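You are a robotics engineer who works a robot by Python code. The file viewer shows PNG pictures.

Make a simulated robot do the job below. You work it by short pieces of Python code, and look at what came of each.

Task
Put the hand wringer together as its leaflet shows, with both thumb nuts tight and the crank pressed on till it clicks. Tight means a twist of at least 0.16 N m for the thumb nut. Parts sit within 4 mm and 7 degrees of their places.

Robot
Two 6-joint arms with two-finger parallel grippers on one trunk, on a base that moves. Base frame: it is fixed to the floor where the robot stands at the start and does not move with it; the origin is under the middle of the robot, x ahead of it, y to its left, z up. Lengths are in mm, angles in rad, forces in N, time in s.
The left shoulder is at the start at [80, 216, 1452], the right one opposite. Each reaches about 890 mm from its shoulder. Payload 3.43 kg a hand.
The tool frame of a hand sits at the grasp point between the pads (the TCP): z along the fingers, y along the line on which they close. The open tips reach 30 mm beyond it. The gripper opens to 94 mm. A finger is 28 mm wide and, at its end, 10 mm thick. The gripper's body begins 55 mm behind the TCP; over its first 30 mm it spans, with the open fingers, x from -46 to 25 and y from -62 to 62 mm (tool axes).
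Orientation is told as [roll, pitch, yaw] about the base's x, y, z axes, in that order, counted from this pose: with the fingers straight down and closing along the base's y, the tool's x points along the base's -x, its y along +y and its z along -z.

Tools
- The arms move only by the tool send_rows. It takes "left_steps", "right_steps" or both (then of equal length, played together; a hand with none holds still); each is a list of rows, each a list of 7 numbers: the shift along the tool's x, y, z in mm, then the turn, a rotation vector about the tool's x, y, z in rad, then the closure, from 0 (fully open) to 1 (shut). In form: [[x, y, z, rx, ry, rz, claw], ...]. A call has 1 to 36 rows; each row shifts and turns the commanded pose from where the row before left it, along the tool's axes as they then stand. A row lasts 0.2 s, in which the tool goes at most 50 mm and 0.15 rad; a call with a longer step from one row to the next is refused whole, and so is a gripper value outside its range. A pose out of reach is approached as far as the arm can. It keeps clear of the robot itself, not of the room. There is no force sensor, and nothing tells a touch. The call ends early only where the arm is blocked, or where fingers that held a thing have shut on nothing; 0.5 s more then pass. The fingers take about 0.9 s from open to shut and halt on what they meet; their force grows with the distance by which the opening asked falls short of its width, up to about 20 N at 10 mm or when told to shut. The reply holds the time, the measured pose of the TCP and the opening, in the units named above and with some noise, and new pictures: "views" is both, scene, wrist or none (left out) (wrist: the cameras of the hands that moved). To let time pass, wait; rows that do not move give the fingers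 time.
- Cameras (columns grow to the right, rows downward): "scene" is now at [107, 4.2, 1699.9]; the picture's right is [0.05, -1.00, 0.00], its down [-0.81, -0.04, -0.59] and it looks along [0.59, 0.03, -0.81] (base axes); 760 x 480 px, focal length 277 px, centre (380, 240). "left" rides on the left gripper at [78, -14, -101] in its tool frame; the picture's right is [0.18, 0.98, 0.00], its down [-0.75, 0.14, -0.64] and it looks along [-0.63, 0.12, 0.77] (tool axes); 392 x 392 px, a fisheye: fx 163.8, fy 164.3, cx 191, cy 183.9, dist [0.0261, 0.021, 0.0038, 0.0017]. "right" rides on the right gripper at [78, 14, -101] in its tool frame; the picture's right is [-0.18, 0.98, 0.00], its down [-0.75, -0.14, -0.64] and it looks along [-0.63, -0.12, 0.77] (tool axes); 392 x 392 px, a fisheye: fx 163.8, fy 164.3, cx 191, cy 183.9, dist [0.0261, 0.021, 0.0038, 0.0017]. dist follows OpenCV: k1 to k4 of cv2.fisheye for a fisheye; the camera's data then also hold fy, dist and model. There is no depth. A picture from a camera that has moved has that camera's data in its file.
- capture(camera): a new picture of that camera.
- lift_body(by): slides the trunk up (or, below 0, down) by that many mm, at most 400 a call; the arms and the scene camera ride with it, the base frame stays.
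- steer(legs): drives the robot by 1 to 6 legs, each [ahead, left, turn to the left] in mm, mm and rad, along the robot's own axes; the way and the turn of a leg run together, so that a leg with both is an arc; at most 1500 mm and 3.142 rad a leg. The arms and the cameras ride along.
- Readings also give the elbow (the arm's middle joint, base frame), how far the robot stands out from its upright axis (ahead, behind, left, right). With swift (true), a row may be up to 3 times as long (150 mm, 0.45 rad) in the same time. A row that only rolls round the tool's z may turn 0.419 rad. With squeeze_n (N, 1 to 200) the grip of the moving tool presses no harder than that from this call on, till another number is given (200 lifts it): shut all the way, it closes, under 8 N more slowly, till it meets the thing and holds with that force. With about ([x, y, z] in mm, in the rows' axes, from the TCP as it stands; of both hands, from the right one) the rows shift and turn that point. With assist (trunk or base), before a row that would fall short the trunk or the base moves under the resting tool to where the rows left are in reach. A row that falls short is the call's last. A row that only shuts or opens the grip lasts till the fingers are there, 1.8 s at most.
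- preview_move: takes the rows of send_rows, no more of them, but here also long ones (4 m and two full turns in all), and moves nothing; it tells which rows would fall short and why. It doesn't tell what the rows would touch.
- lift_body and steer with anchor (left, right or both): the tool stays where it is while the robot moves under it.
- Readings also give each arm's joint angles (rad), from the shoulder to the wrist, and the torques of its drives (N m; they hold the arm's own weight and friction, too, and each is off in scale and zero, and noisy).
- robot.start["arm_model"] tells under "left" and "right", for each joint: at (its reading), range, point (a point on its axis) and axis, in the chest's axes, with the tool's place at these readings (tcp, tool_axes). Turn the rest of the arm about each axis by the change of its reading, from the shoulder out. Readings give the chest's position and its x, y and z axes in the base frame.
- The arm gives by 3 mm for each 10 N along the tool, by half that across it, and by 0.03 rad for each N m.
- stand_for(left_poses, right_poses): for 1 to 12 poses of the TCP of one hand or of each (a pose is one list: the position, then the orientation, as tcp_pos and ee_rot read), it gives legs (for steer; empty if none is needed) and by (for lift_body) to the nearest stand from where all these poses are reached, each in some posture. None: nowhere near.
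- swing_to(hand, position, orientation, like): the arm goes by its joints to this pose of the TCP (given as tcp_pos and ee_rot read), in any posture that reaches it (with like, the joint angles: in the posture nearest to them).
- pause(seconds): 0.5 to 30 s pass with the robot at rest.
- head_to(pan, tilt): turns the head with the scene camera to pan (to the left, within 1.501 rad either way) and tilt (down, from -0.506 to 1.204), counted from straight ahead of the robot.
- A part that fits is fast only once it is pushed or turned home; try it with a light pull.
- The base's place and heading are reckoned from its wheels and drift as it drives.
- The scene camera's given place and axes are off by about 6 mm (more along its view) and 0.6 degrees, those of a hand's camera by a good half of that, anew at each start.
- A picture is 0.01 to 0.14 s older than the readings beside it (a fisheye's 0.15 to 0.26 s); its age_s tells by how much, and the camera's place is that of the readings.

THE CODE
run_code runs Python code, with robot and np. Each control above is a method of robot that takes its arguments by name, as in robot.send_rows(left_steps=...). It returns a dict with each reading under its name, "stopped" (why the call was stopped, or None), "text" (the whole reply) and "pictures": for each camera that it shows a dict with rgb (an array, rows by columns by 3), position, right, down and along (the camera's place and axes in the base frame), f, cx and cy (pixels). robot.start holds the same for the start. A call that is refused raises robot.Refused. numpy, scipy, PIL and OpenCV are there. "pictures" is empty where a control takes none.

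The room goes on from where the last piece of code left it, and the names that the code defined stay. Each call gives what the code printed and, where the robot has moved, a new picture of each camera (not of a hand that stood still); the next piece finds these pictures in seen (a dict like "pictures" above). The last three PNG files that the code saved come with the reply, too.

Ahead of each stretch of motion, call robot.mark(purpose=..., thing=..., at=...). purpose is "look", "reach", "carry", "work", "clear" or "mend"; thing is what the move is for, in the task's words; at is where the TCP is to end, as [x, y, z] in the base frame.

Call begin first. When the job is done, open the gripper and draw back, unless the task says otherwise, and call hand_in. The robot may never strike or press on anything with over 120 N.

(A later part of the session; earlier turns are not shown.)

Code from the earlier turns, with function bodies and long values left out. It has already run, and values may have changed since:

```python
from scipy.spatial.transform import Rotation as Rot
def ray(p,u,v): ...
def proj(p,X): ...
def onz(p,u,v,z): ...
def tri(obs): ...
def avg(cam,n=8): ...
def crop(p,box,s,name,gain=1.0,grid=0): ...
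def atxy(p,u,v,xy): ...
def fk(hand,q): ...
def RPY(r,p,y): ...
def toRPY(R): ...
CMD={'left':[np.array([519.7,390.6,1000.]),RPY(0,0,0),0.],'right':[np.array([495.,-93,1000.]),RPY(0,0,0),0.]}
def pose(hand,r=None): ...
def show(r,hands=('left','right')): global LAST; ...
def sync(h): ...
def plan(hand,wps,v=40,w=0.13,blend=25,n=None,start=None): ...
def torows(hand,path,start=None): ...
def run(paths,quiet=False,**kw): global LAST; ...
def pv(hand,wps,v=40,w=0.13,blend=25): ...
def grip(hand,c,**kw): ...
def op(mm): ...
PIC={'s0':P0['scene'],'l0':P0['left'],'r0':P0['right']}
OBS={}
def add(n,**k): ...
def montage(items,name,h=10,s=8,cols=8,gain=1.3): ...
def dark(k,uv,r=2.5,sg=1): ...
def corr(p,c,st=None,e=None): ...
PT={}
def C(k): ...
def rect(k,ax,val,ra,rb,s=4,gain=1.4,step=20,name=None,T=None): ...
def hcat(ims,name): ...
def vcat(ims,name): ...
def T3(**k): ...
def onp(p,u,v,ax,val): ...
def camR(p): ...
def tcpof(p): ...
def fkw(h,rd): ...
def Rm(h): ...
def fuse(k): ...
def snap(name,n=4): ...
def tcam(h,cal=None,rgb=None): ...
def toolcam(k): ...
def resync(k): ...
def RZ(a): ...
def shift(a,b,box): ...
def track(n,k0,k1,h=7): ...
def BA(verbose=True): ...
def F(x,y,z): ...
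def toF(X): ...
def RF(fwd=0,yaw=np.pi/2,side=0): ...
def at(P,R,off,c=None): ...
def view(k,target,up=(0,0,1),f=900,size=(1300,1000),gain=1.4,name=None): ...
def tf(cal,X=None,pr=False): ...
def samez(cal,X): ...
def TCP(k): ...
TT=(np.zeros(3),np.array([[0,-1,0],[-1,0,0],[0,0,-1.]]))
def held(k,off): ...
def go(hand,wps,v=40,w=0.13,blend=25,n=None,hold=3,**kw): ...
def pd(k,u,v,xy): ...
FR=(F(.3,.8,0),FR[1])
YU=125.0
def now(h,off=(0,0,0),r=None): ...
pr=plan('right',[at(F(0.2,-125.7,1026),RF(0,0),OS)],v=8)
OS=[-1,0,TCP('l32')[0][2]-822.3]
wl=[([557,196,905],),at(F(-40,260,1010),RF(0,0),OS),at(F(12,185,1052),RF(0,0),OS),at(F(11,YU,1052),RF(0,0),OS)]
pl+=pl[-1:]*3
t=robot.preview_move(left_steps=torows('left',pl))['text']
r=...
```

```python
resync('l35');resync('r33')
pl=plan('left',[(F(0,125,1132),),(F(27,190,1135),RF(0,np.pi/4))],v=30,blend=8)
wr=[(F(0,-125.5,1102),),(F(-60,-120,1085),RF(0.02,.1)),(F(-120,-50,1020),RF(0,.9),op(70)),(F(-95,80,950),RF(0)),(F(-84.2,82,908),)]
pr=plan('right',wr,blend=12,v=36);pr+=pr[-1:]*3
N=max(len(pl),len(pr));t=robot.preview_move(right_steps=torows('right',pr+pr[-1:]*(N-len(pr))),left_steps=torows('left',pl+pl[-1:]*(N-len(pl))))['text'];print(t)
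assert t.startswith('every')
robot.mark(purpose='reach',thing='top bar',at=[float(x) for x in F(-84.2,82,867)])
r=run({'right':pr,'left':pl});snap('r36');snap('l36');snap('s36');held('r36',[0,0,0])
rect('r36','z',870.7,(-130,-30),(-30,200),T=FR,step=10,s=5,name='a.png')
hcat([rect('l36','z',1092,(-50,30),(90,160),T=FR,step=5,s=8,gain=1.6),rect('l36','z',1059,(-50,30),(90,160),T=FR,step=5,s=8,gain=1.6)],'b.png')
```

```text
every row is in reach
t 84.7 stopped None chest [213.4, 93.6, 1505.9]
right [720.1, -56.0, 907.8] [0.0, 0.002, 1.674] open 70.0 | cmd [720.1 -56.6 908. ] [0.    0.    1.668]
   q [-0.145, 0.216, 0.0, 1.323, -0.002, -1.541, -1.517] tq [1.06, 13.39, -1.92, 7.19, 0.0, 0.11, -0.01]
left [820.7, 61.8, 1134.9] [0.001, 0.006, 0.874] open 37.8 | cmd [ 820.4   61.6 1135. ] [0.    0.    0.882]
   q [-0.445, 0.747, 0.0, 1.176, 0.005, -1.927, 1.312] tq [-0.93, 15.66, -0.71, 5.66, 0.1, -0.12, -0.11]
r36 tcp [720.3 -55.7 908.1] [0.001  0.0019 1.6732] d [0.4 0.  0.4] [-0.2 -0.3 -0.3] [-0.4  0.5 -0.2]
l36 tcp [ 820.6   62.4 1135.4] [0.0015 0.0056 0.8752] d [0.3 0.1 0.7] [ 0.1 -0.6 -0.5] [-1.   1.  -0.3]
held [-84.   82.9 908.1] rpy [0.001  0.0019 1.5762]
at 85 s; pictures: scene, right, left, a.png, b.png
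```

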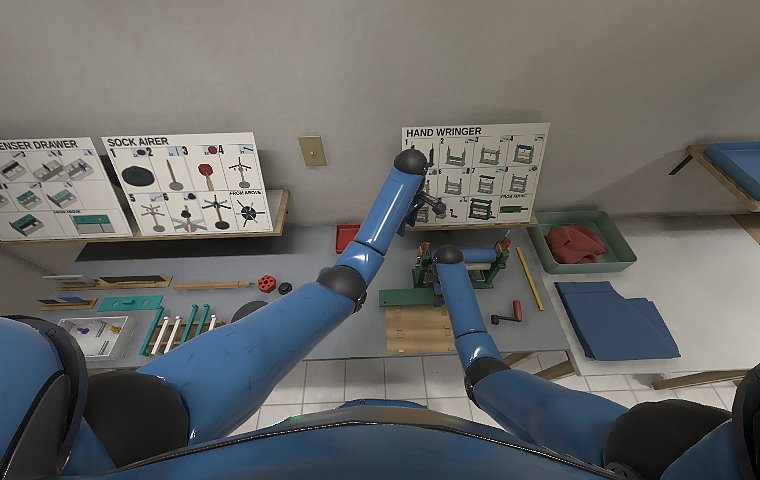

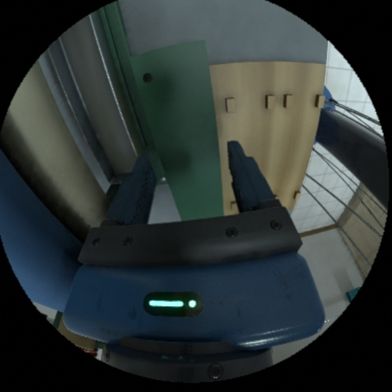

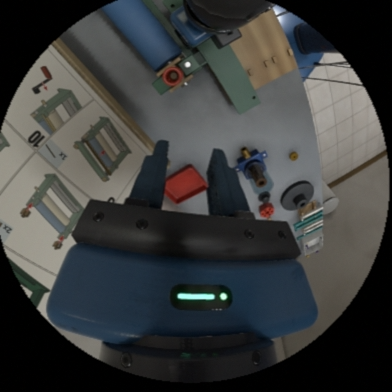

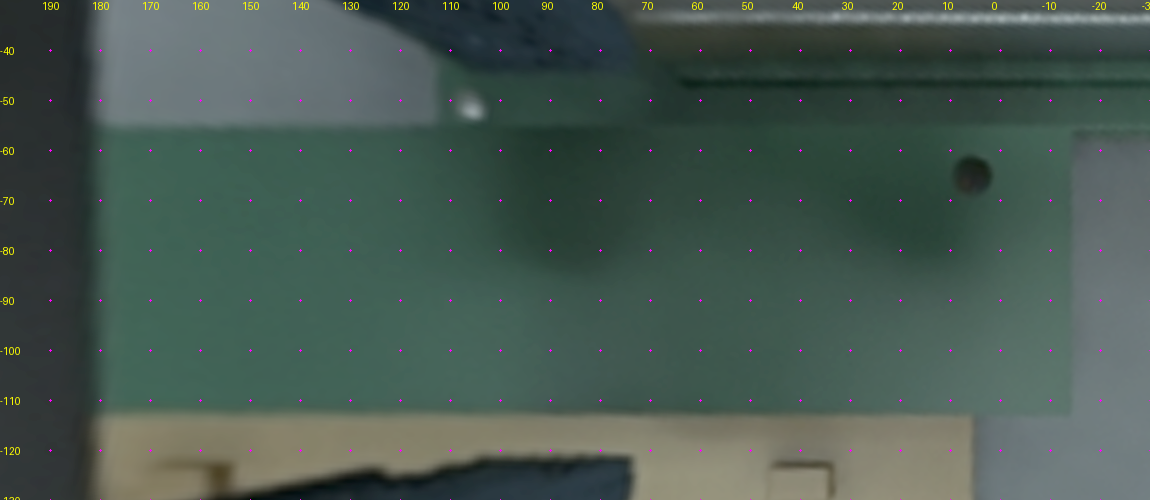

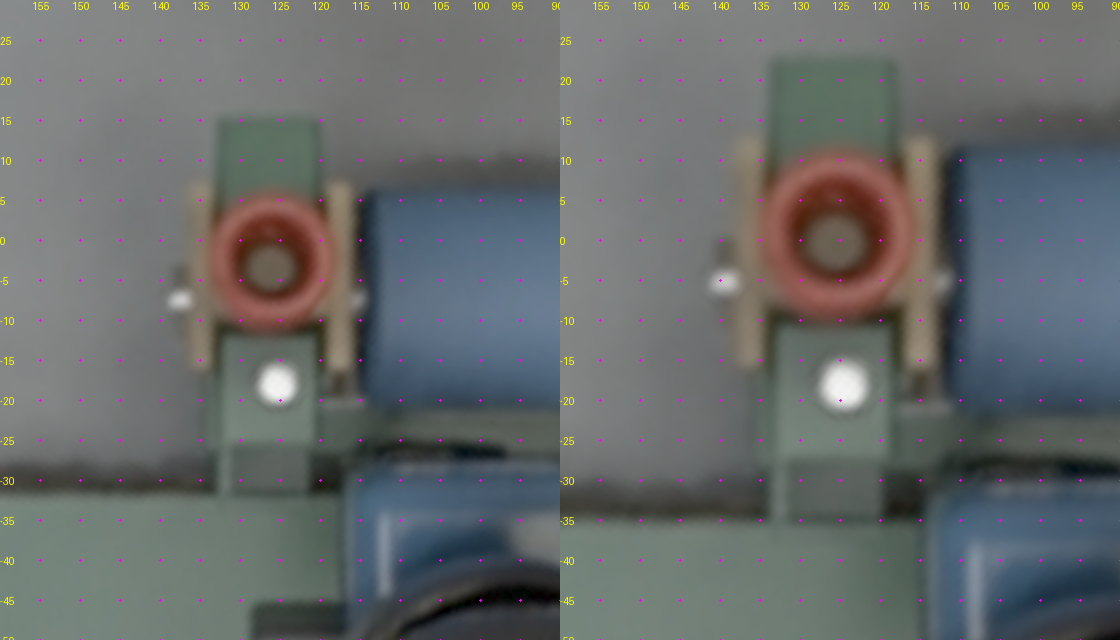

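```python
resync('r36')
r=go('right',[(F(-84,81.5,867),RF(0))],v=20,hold=0)
assert abs(r['right_tcp_pos'][2]-867)<3
r=grip('right',1);snap('r37');snap('l37');held('r37',[0,0,0]);resync('r37')
assert 54<r['right_opening']<62
t,R=TCP('r37');OBAR=[toF(t)[1]-129.9,0,t[2]-857.7];print(OBAR)
wr=[(F(-88,81,905),),(F(-108,40,985),RF(.02)),(F(-102,-30,1085),RF(.2)),(F(-75,-48,1128),RF(.27)),at(F(0,0,1116),RF(.1),OBAR)]
pr=plan('right',wr,blend=15,v=34);pr+=pr[-1:]*3
t=robot.preview_move(right_steps=torows('right',pr))['text'];print(t)
assert t.startswith('every')
robot.mark(purpose='carry',thing='top bar',at=[float(x) for x in F(0,-48,1069)])
r=run({'right':pr});snap('r38');snap('l38');snap('s38');held('r38',OBAR)
vcat([rect(toolcam(k),'z',-(OBAR[2]-13),(-40,40),(-120,70),T=TT,step=10,s=6) for k in ['r37','r38']],'a.png')
hcat([rect('l38','z',1127,(-50,30),(90,160),T=FR,step=5,s=8,gain=1.6),rect('r38','z',1131,(-30,50),(-160,-90),T=FR,step=5,s=8,gain=1.6)],'b.png')
crop(PIC['s38'],(400,190,560,300),8,'c.png',gain=1.3,grid=10)
```

```text
t 86.0 stopped None chest [213.3, 93.6, 1505.9]
right [721.3, -57.1, 865.9] [-0.003, 0.002, 1.661] open 70.0 | cmd [720.4 -57.1 867. ] [0.    0.    1.668]
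   q [-0.143, 0.243, 0.0, 1.154, -0.002, -1.393, -1.51] tq [1.25, 13.67, -1.77, 6.43, -0.02, 0.16, -0.1]
t 87.1 stopped None chest [213.8, 93.6, 1505.8]
right [720.9, -57.4, 865.9] [-0.005, 0.0, 1.665] open 62.0 | cmd [720.4 -57.1 867. ] [0.    0.    1.668]
   q [-0.141, 0.241, 0.0, 1.157, -0.002, -1.395, -1.513] tq [0.87, 14.27, -1.81, 7.02, -0.08, 0.16, 0.04]
r37 tcp [720.6 -57.1 866.4] [-0.0041  0.0011  1.665 ] d [-0.1  0.2  0.4] [ 0.3 -0.3 -0.5] [-0.3  0.2  0.3]
l37 tcp [ 820.8   62.3 1135.3] [0.002  0.0049 0.8759] d [0.3 0.1 0.7] [ 0.2 -0.6 -0.5] [-0.9  1.1 -0.4]
held [-83.8  81.5 866.4] rpy [-0.0041  0.0011  1.568 ]
Traceback (most recent call last):
  File "code53", line 6, in <module>
    assert 54<r['right_opening']<62
           ^^^^^^^^^^^^^^^^^^^^^^^^
AssertionError
at 87 s; pictures: scene, right
```

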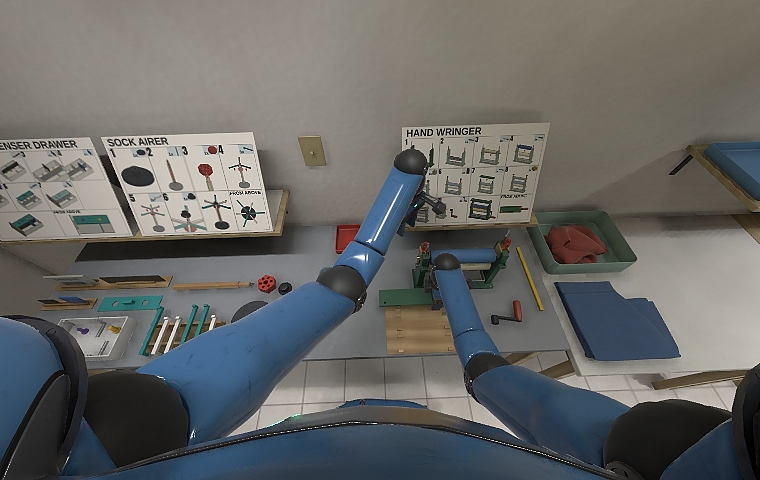

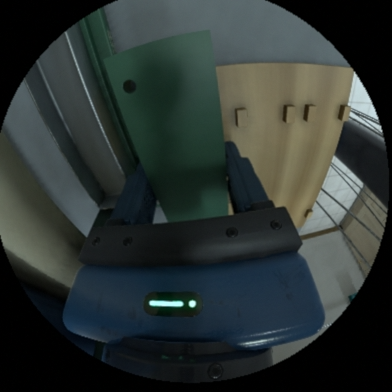

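```python
crop(PIC['r37'],(90,110,290,240),7,'a.png',2.0,10)
vcat([rect(toolcam('r37'),'z',4.3,(-50,50),(-120,70),T=TT,step=10,s=6,gain=2),rect(toolcam('r37'),'z',-30,(-50,50),(-120,70),T=TT,step=10,s=6,gain=2)],'b.png')
vcat([rect(k,'x',-113.3,(820,890),(-30,290),T=FR,step=10,s=4.5,gain=2) for k in ['r17','r18','r27','l30']],'c.png')
```

```text
at 87 s; pictures: a.png, b.png, c.png
```

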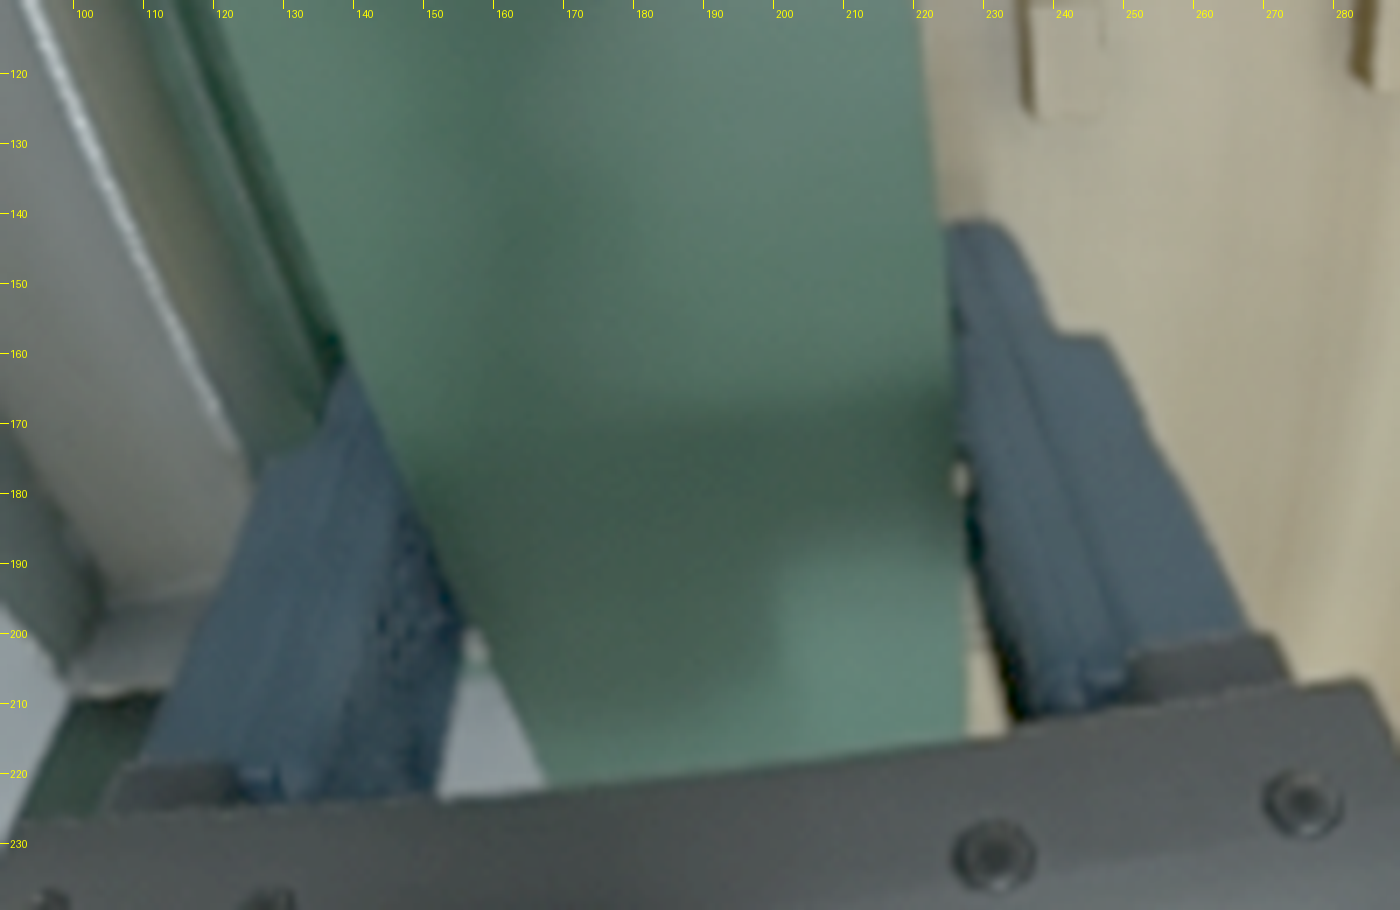

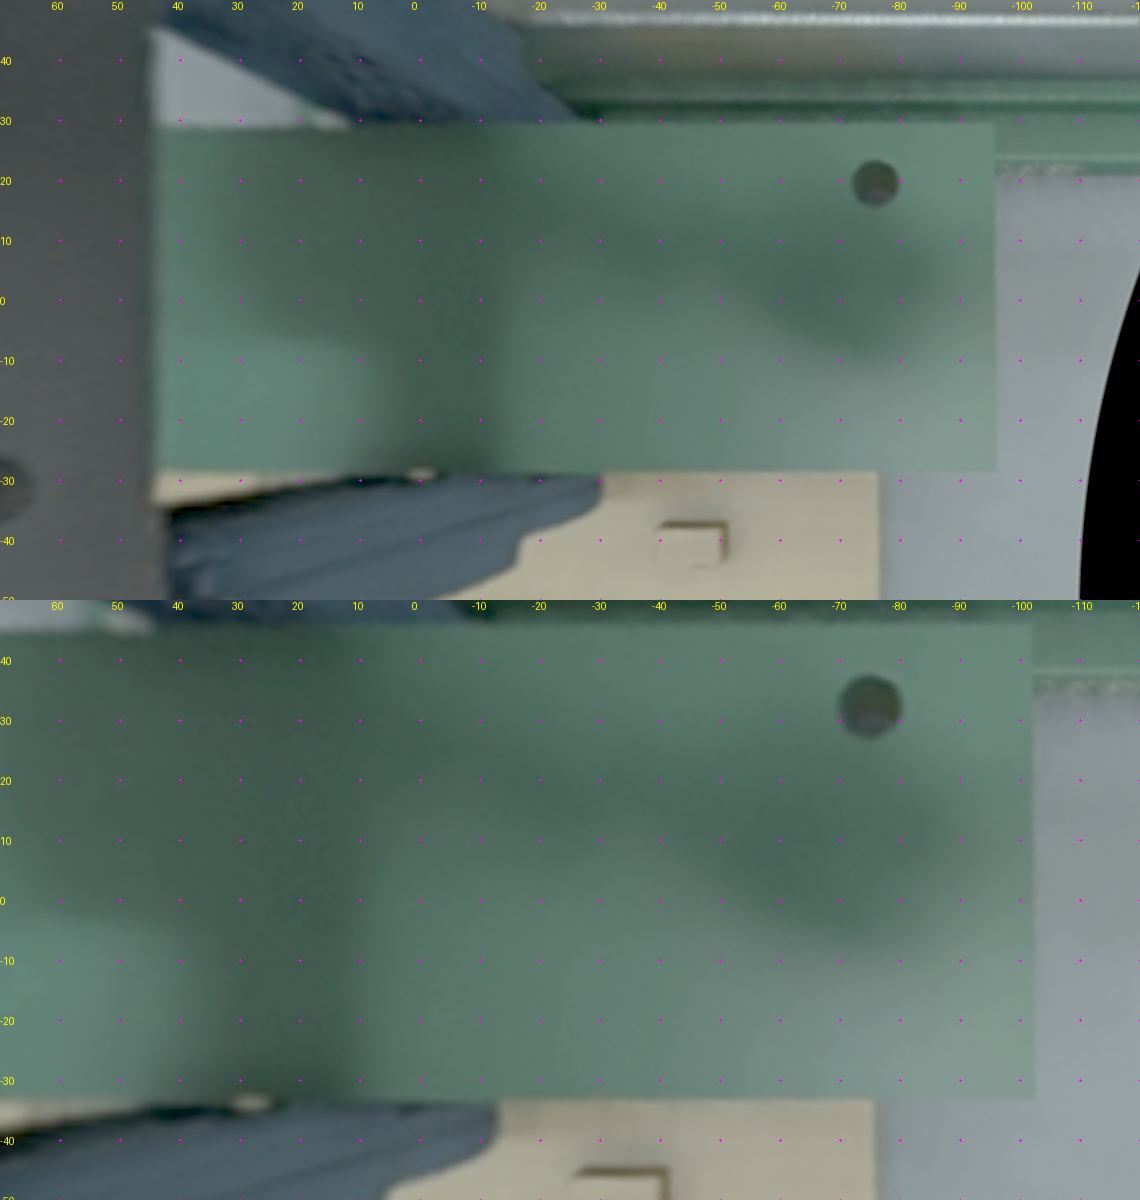

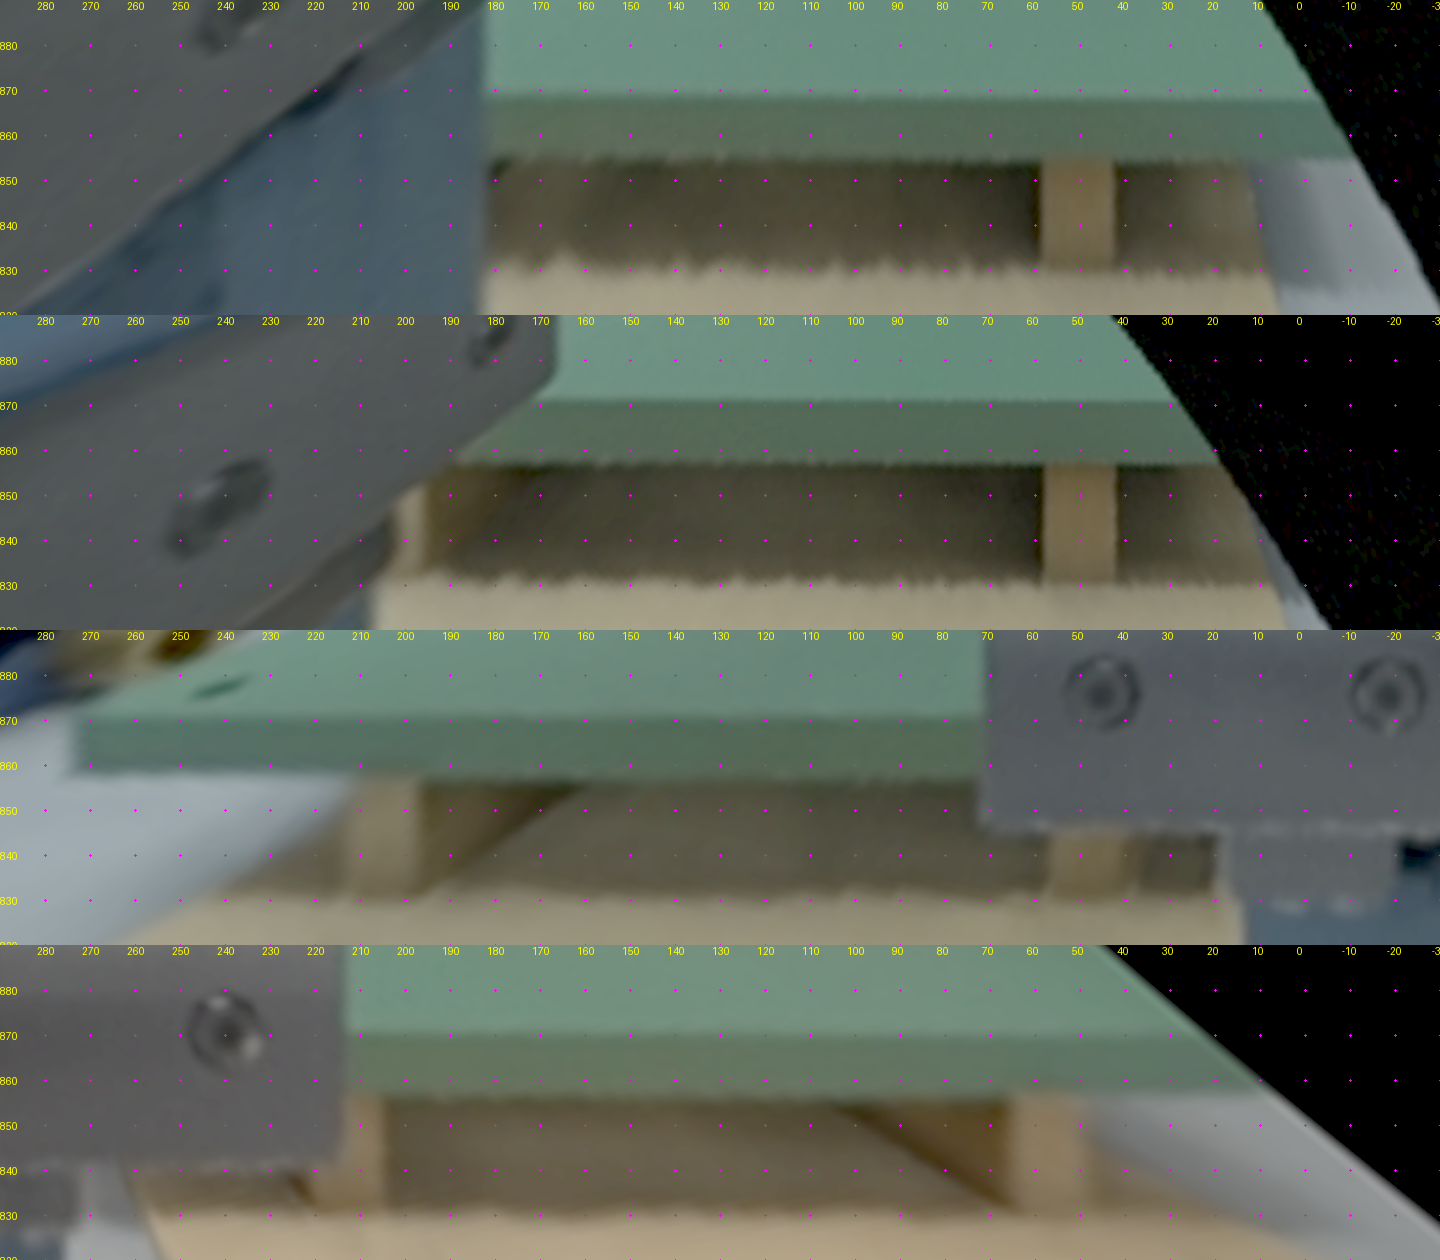

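```python
t,R=TCP('r37');OBAR=[-48.9,-.6,t[2]-857.2];print(OBAR)
robot.mark(purpose='carry',thing='top bar',at=[float(x) for x in F(0,-48,1069)])
r=go('right',[(F(-86,81,892),)],v=15);snap('r38');snap('l38');held('r38',OBAR)
vcat([rect(toolcam(k),'z',4.3,(-40,40),(-120,70),T=TT,step=10,s=6) for k in ['r37','r38']],'a.png')
vcat([rect('l37','z',870.7,(-130,-40),(150,300),T=FR,step=10,s=6),rect('l38','z',TCP('r38')[0][2]+4.3,(-130,-40),(150,300),T=FR,step=10,s=6)],'b.png')
```

```text
[-48.9, -0.6, np.float64(9.235286610621415)]
t 88.6 stopped None chest [213.7, 93.5, 1505.9]
right [718.3, -59.0, 894.9] [-0.005, -0.003, 1.666] open 62.0 | cmd [718.5 -57.8 892. ] [-0.004  0.001  1.665]
   q [-0.138, 0.211, 0.0, 1.286, 0.003, -1.494, -1.517] tq [1.07, 14.1, -1.75, 7.26, 0.06, 0.16, 0.01]
r38 tcp [717.6 -58.4 894.5] [-0.0031 -0.0037  1.6654] d [-0.6  0.2 -0.2] [ 0.7 -0.6  0.4] [-0.2  0.7 -0.4]
l38 tcp [ 820.8   62.2 1135.4] [0.0016 0.0052 0.8752] d [0.3 0.1 0.7] [ 0.1 -0.6 -0.6] [-0.9  1.1 -0.4]
held [-86.2 129.4 885.4] rpy [-0.0031 -0.0037  1.5684]
at 89 s; pictures: scene, right, a.png, b.png
```

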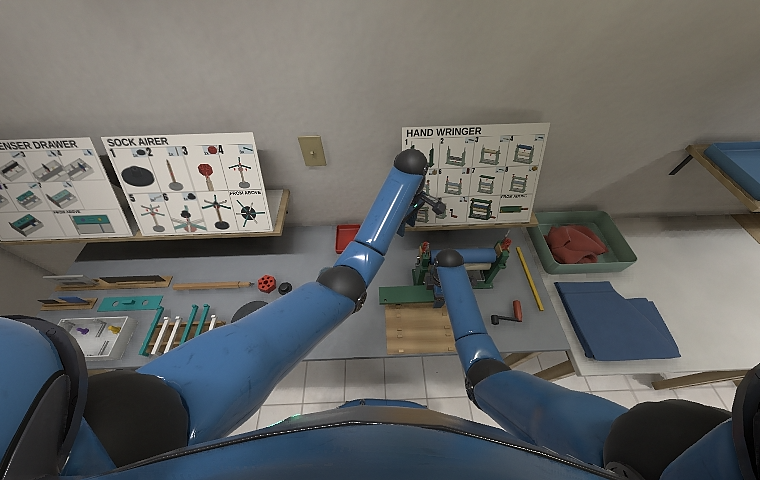

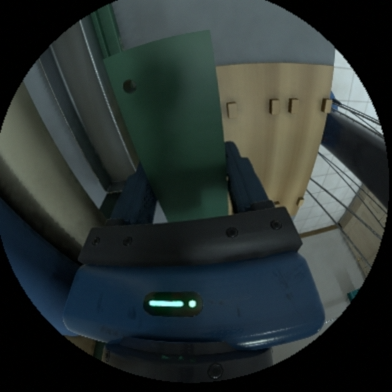

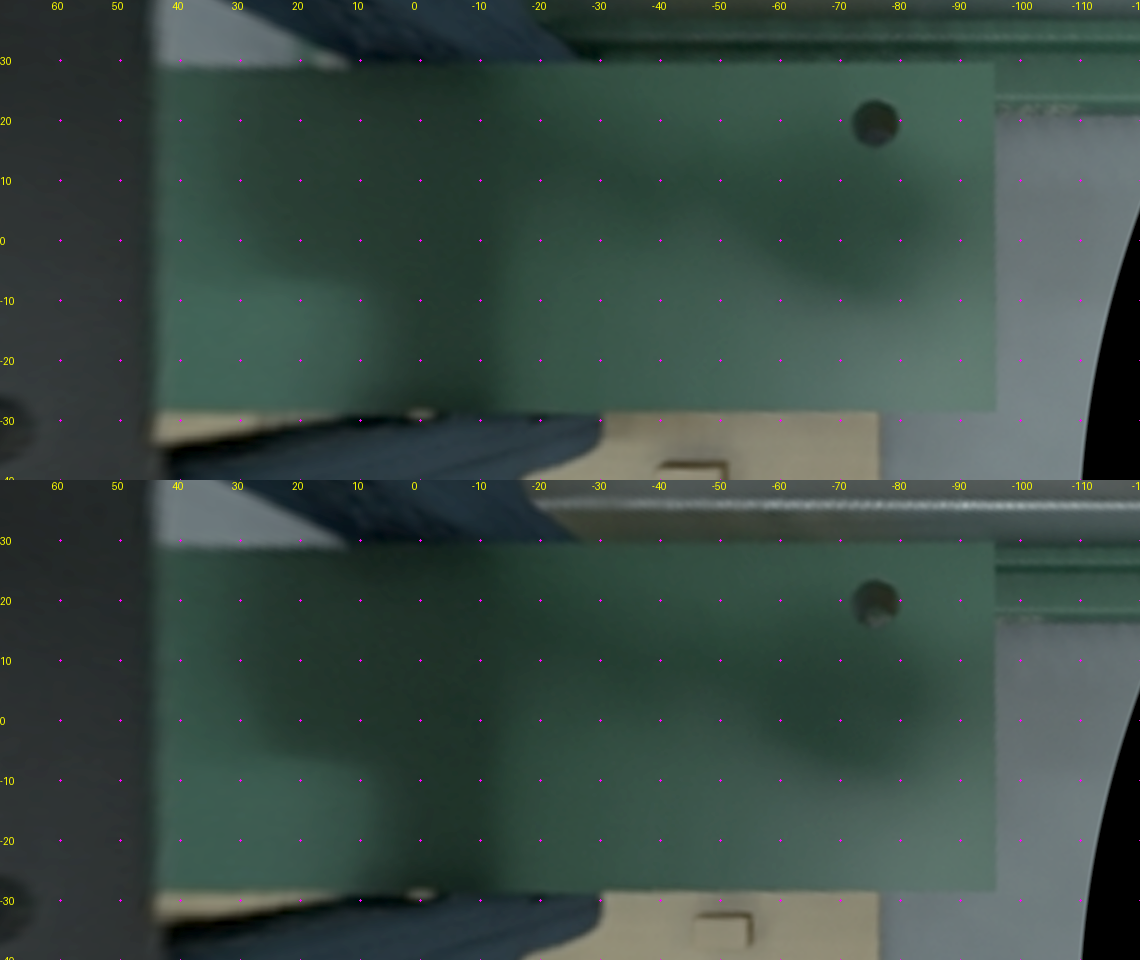

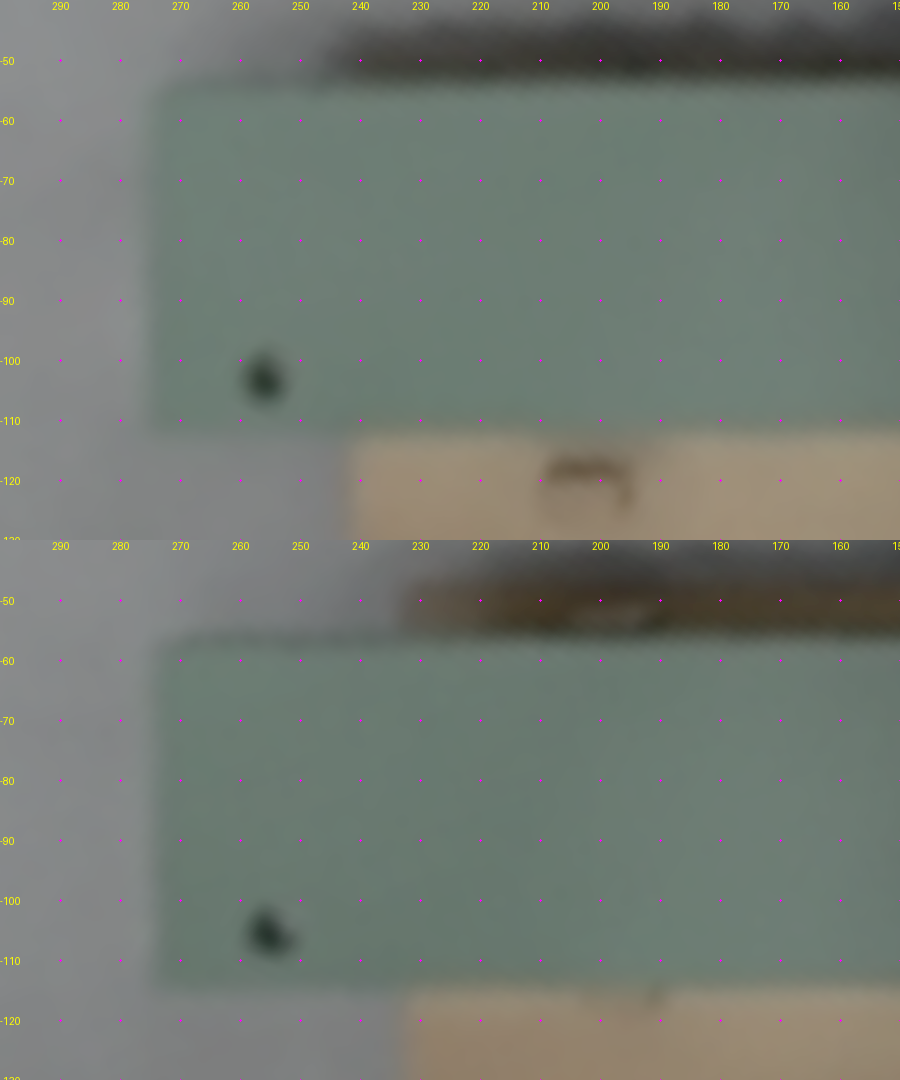

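```python
resync('r38');YB=1.568
wr=[(F(-108,45,970),RF(.02)),(F(-102,-30,1085),RF(.2)),(F(-75,-48,1128),RF(.27)),at(F(0,0,1116),RF(.09,YB),OBAR)]
pr=plan('right',wr,blend=15,v=34);pr+=pr[-1:]*3
t=robot.preview_move(right_steps=torows('right',pr))['text'];print(t)
assert t.startswith('every')
r=run({'right':pr});snap('r39');snap('l39');snap('s39');held('r39',OBAR)
vcat([rect(toolcam(k),'z',4.3,(-40,40),(-120,70),T=TT,step=10,s=6) for k in ['r39']],'a.png')
hcat([rect('l39','z',1128,(-50,30),(90,160),T=FR,step=5,s=8,gain=1.6),rect('r39','z',1131,(-30,50),(-160,-90),T=FR,step=5,s=8,gain=1.6)],'b.png')
crop(PIC['s39'],(400,190,560,300),8,'c.png',gain=1.3,grid=10)
```

```text
every row is in reach
t 91.9 stopped None chest [215.1, 91.6, 1505.7]
right [817.0, -179.3, 1125.6] [-0.091, 0.003, 1.663] open 62.0 | cmd [ 815.1 -178.9 1125.1] [-0.09  -0.     1.665]
   q [0.126, 0.51, 0.0, 1.567, 0.016, -1.988, -1.773] tq [0.93, 18.47, -1.77, 7.15, 0.08, 0.27, -0.02]
r39 tcp [ 817.5 -179.5 1124.7] [-0.0908  0.0041  1.6633] d [ 0.8  0.4 -0.9] [-0.5  0.2  0.9] [-0.8 -1.2 -0. ]
l39 tcp [ 821.5   62.1 1135.1] [0.0019 0.0061 0.8754] d [ 0.2  0.8 -0.5] [ 0.  -0.4  0.7] [-0.4 -0.7 -0.5]
held [   2.4   -0.8 1115.4] rpy [-0.0908  0.0041  1.5663]
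at 92 s; pictures: scene, right, a.png, b.png, c.png
```

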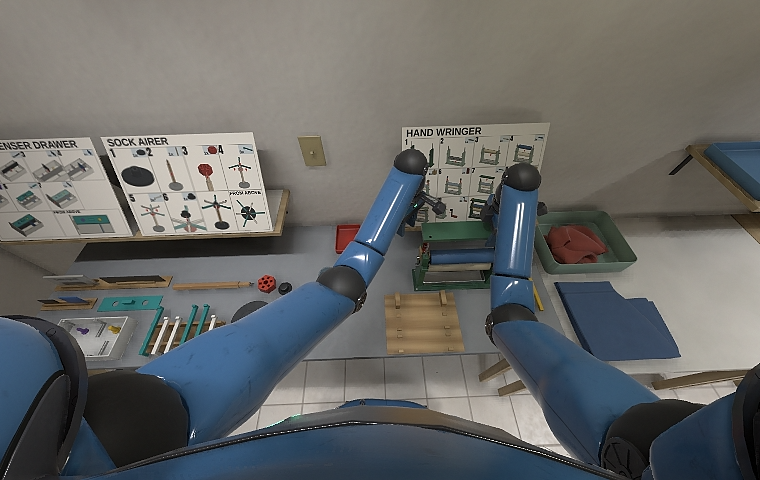

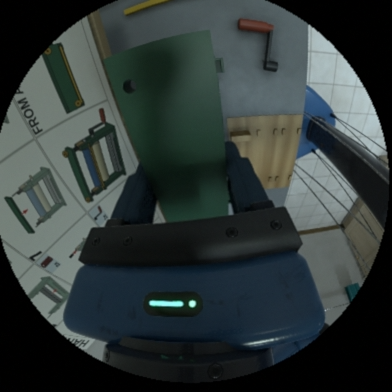

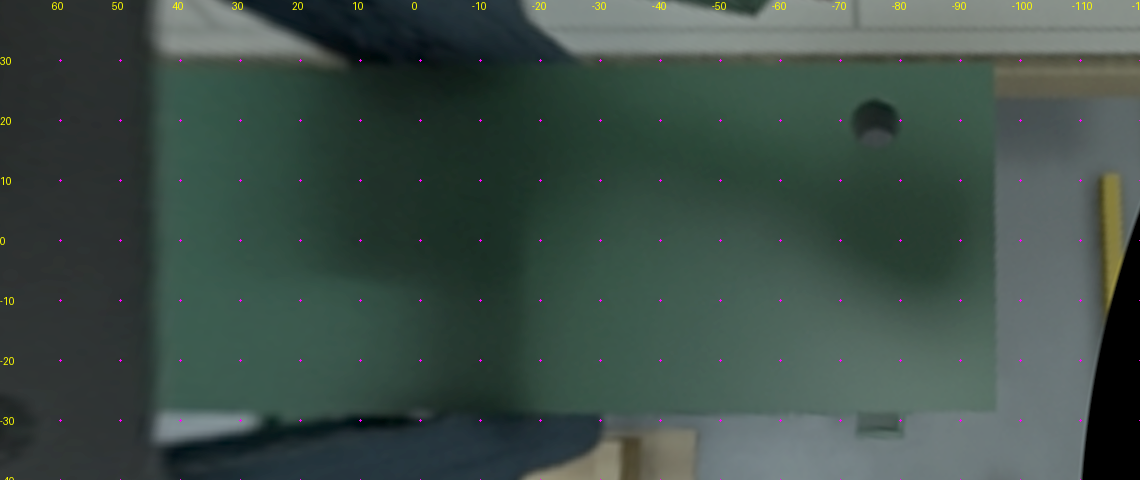

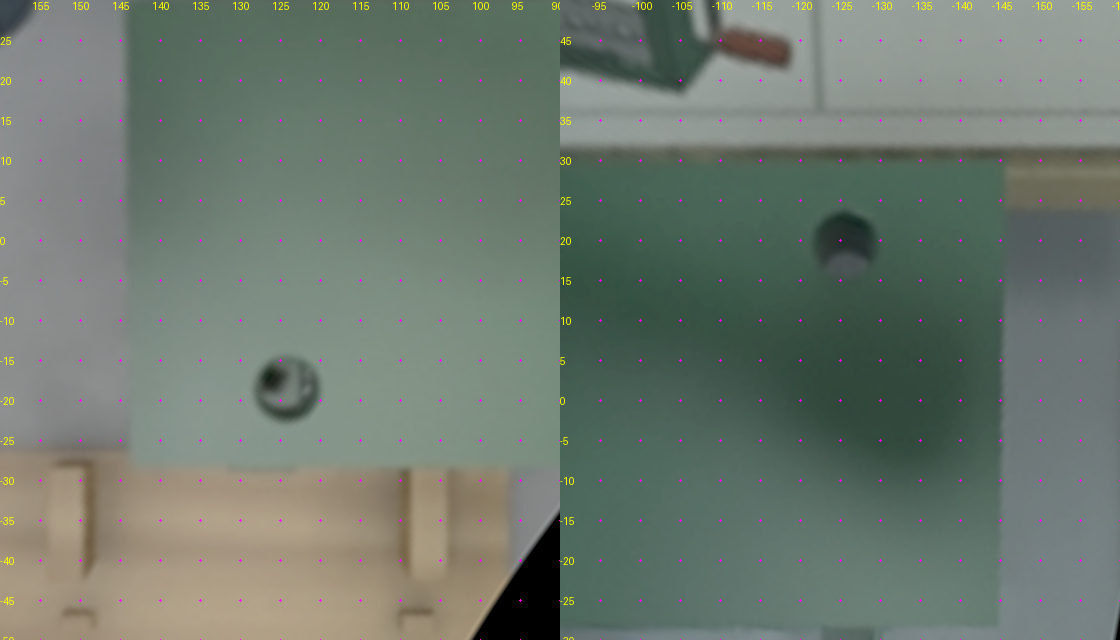

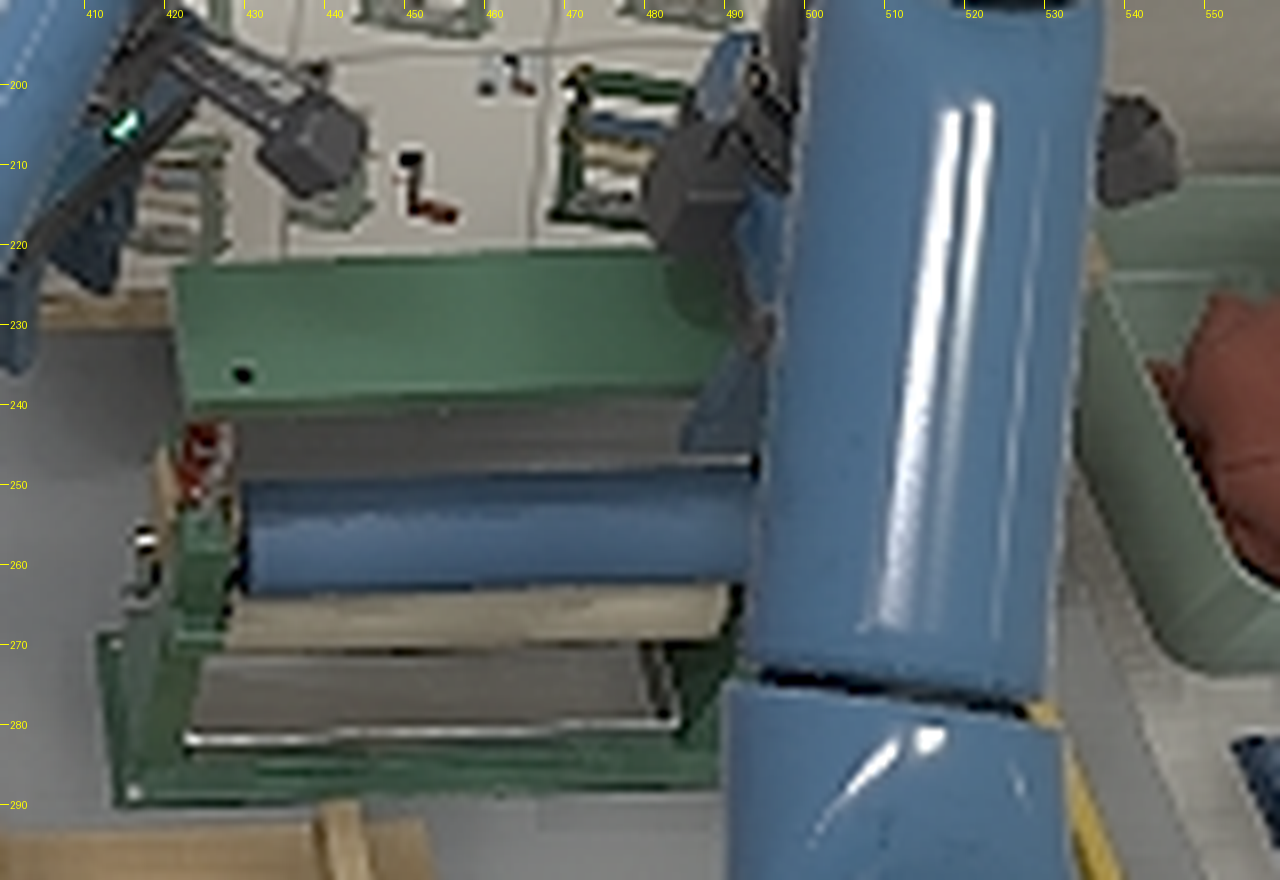

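```python
resync('r39')
r=go('right',[at(F(-.2,.2,1096.5),RF(0,YB),OBAR)],v=10,w=.04);snap('r40');snap('l40');held('r40',OBAR)
zt=toF(TCP('r40')[0])[2]+4.3
hcat([rect('l40','z',zt,(-40,0),(105,145),T=FR,step=5,s=14,gain=1.6),rect('r40','z',zt,(0,40),(-145,-105),T=FR,step=5,s=14,gain=1.6)],'b.png')
print(shift(PIC['l36']['rgb'],PIC['l40']['rgb'],(235,140,305,220)), toF(onz(C('l40'),*dark('l36',proj(C('l36'),PT['studL']),6,-1),1092)))
```

```text
t 93.5 stopped None chest [214.7, 91.6, 1505.7]
right [814.8, -177.4, 1106.8] [0.003, 0.0, 1.664] open 62.0 | cmd [ 815.7 -178.6 1105.7] [0.    0.    1.665]
   q [0.117, 0.538, 0.0, 1.457, 0.002, -1.998, -1.77] tq [1.41, 19.54, -1.81, 7.02, 0.1, 0.18, -0.05]
r40 tcp [ 814.7 -178.  1106.1] [ 0.0034 -0.0019  1.6643] d [-0.3 -0.3 -0.4] [0.1 0.6 0.7] [ 0.4 -0.5 -0.7]
l40 tcp [ 821.2   62.2 1135.2] [0.0017 0.005  0.8747] d [ 0.3  0.8 -0.5] [-0.1 -0.5  0.8] [-0.4 -0.7 -0.5]
held [  -1.1    1.  1096.9] rpy [ 0.0034 -0.0019  1.5673]
[0.12 0.02] [ -17.65942745  125.02488618 1092.        ]
at 93 s; pictures: scene, right, b.png
```

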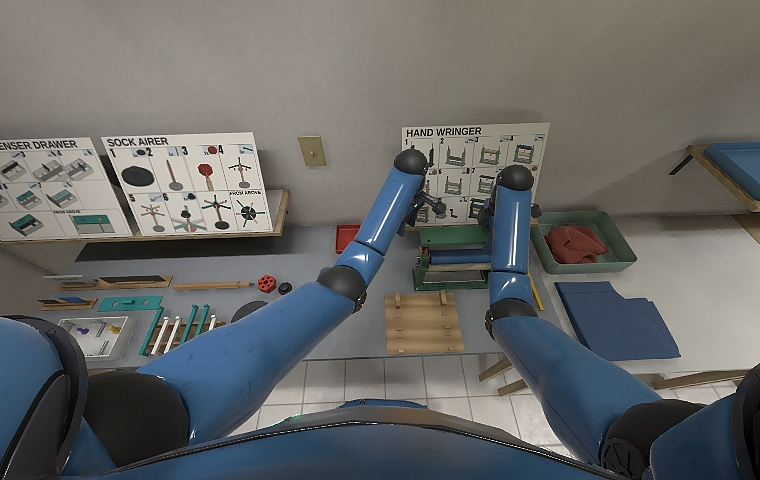

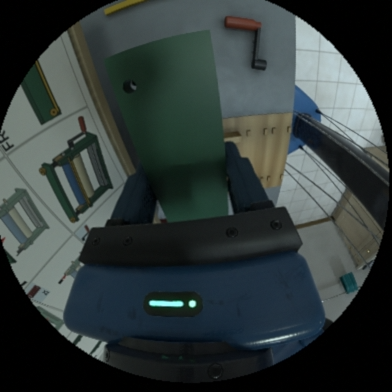

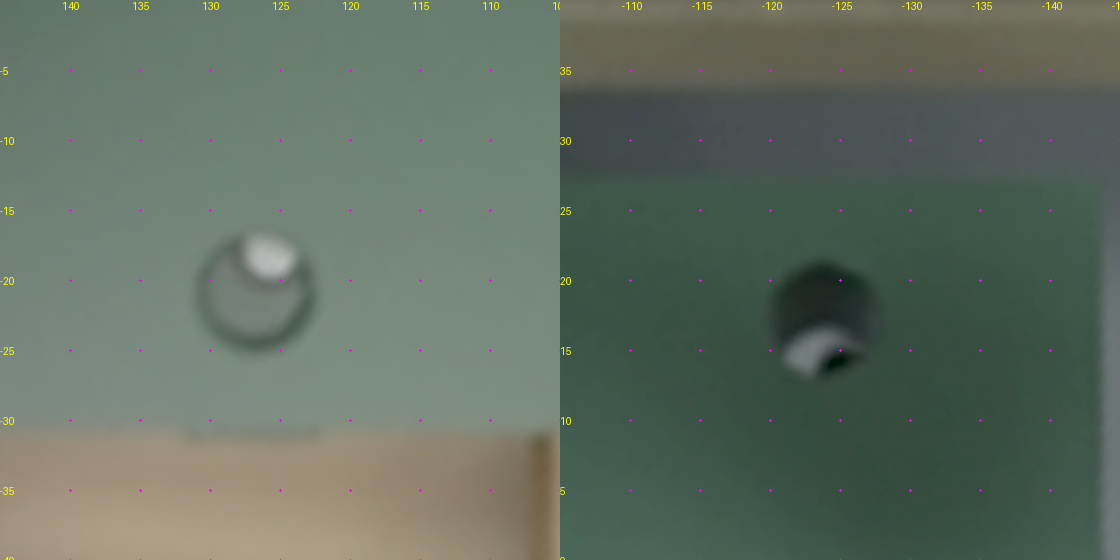

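```python
def nudge(h,d,rot=(0,0,0),off=(0,0,0),n=2,hold=3,c=None,**kw):
    p,R,_=CMD[h];P=p+R@np.array(off,float)+FR[1]@np.array(d,float);R1=Rot.from_rotvec(FR[1]@np.array(rot,float)).as_matrix()@R
    return go(h,[at(P,R1,off,c)],n=n,hold=hold,**kw)
r=nudge('right',(2.2,-1.3,-2.5),(0,0,-.005),OBAR);snap('r41');snap('l41');held('r41',OBAR)
zt=toF(TCP('r41')[0])[2]+4.3
hcat([rect('l41','z',zt,(-40,0),(105,145),T=FR,step=5,s=14,gain=1.6),rect('r41','z',zt,(0,40),(-145,-105),T=FR,step=5,s=14,gain=1.6)],'b.png')
```

```text
t 94.5 stopped None chest [214.4, 92.3, 1505.5]
right [816.0, -179.4, 1101.0] [0.003, 0.0, 1.664] open 62.0 | cmd [ 817.7 -179.7 1103.2] [0.   0.   1.66]
   q [0.119, 0.539, 0.0, 1.443, 0.002, -1.986, -1.772] tq [0.89, 18.96, -1.9, 7.3, 0.07, 0.14, 0.01]
r41 tcp [ 816.5 -178.9 1101.8] [ 0.0034 -0.0021  1.664 ] d [0.7 0.5 1. ] [-0.5 -0.5 -0.8] [-0.5 -0.  -0.3]
l41 tcp [ 821.1   62.2 1135.3] [0.0017 0.005  0.8747] d [ 0.3  0.7 -0.5] [ 0.  -0.6  0.8] [-0.6 -0.1 -0.7]
held [   0.6   -0.1 1092.7] rpy [ 0.0034 -0.0021  1.567 ]
at 95 s; pictures: scene, right, b.png
```

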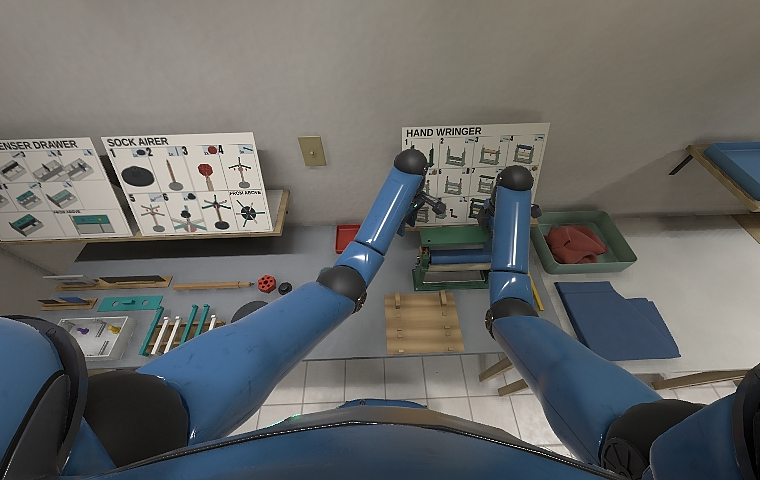

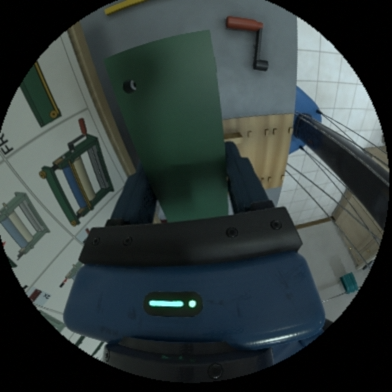

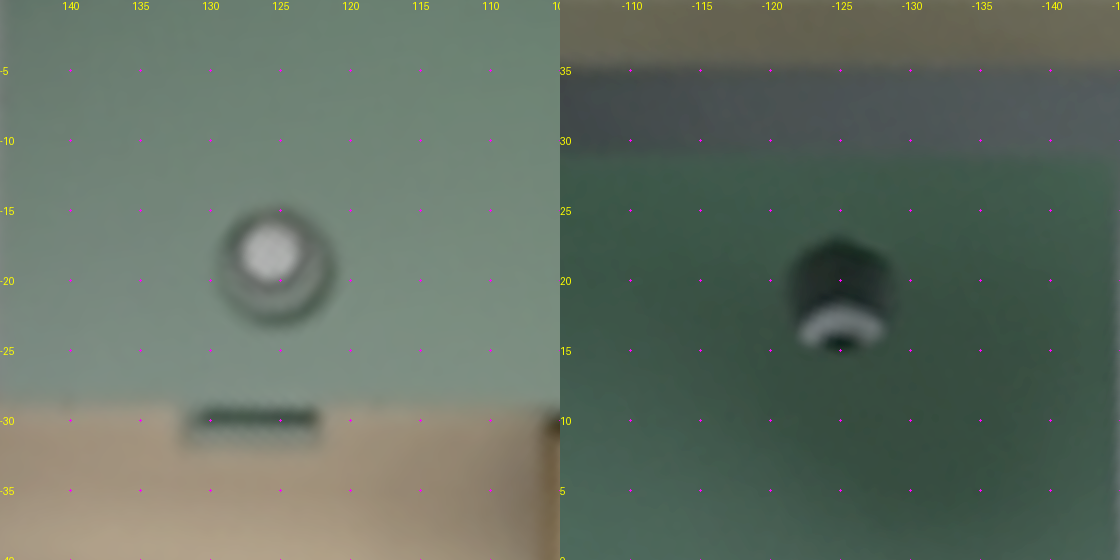

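```python
r=nudge('right',(.3,0,-34),(0,0,0),OBAR,n=6);snap('r42');snap('l42');snap('s42');held('r42',OBAR)
zt=toF(TCP('r42')[0])[2]+4.3
hcat([rect('l42','z',zt,(-40,40),(95,155),T=FR,step=5,s=9,gain=1.6),rect('r42','z',zt,(-40,40),(-155,-95),T=FR,step=5,s=9,gain=1.6)],'b.png')
crop(PIC['s42'],(400,210,540,300),8,'c.png',gain=1.3,grid=10)
```

```text
t 96.4 stopped None chest [213.6, 92.5, 1505.9]
right [816.5, -178.6, 1072.2] [0.001, 0.0, 1.664] open 62.0 | cmd [ 818.  -179.7 1069.2] [0.   0.   1.66]
   q [0.119, 0.517, 0.0, 1.382, 0.002, -1.901, -1.772] tq [0.84, 16.13, -1.76, 5.68, 0.14, 0.1, -0.01]
r42 tcp [ 816.2 -178.3 1072.2] [ 0.0011 -0.0018  1.6636] d [-0.2  0.6  0.2] [ 0.3 -0.3  0. ] [-0.3 -0.6 -0.4]
l42 tcp [ 819.9   62.1 1135.5] [0.0016 0.0048 0.8751] d [0.4 0.5 0.3] [-0.3 -0.6 -0.2] [-0.1  0.1 -0.3]
held [   0.4    0.5 1063. ] rpy [ 0.0011 -0.0018  1.5666]
at 96 s; pictures: scene, right, b.png, c.png
```

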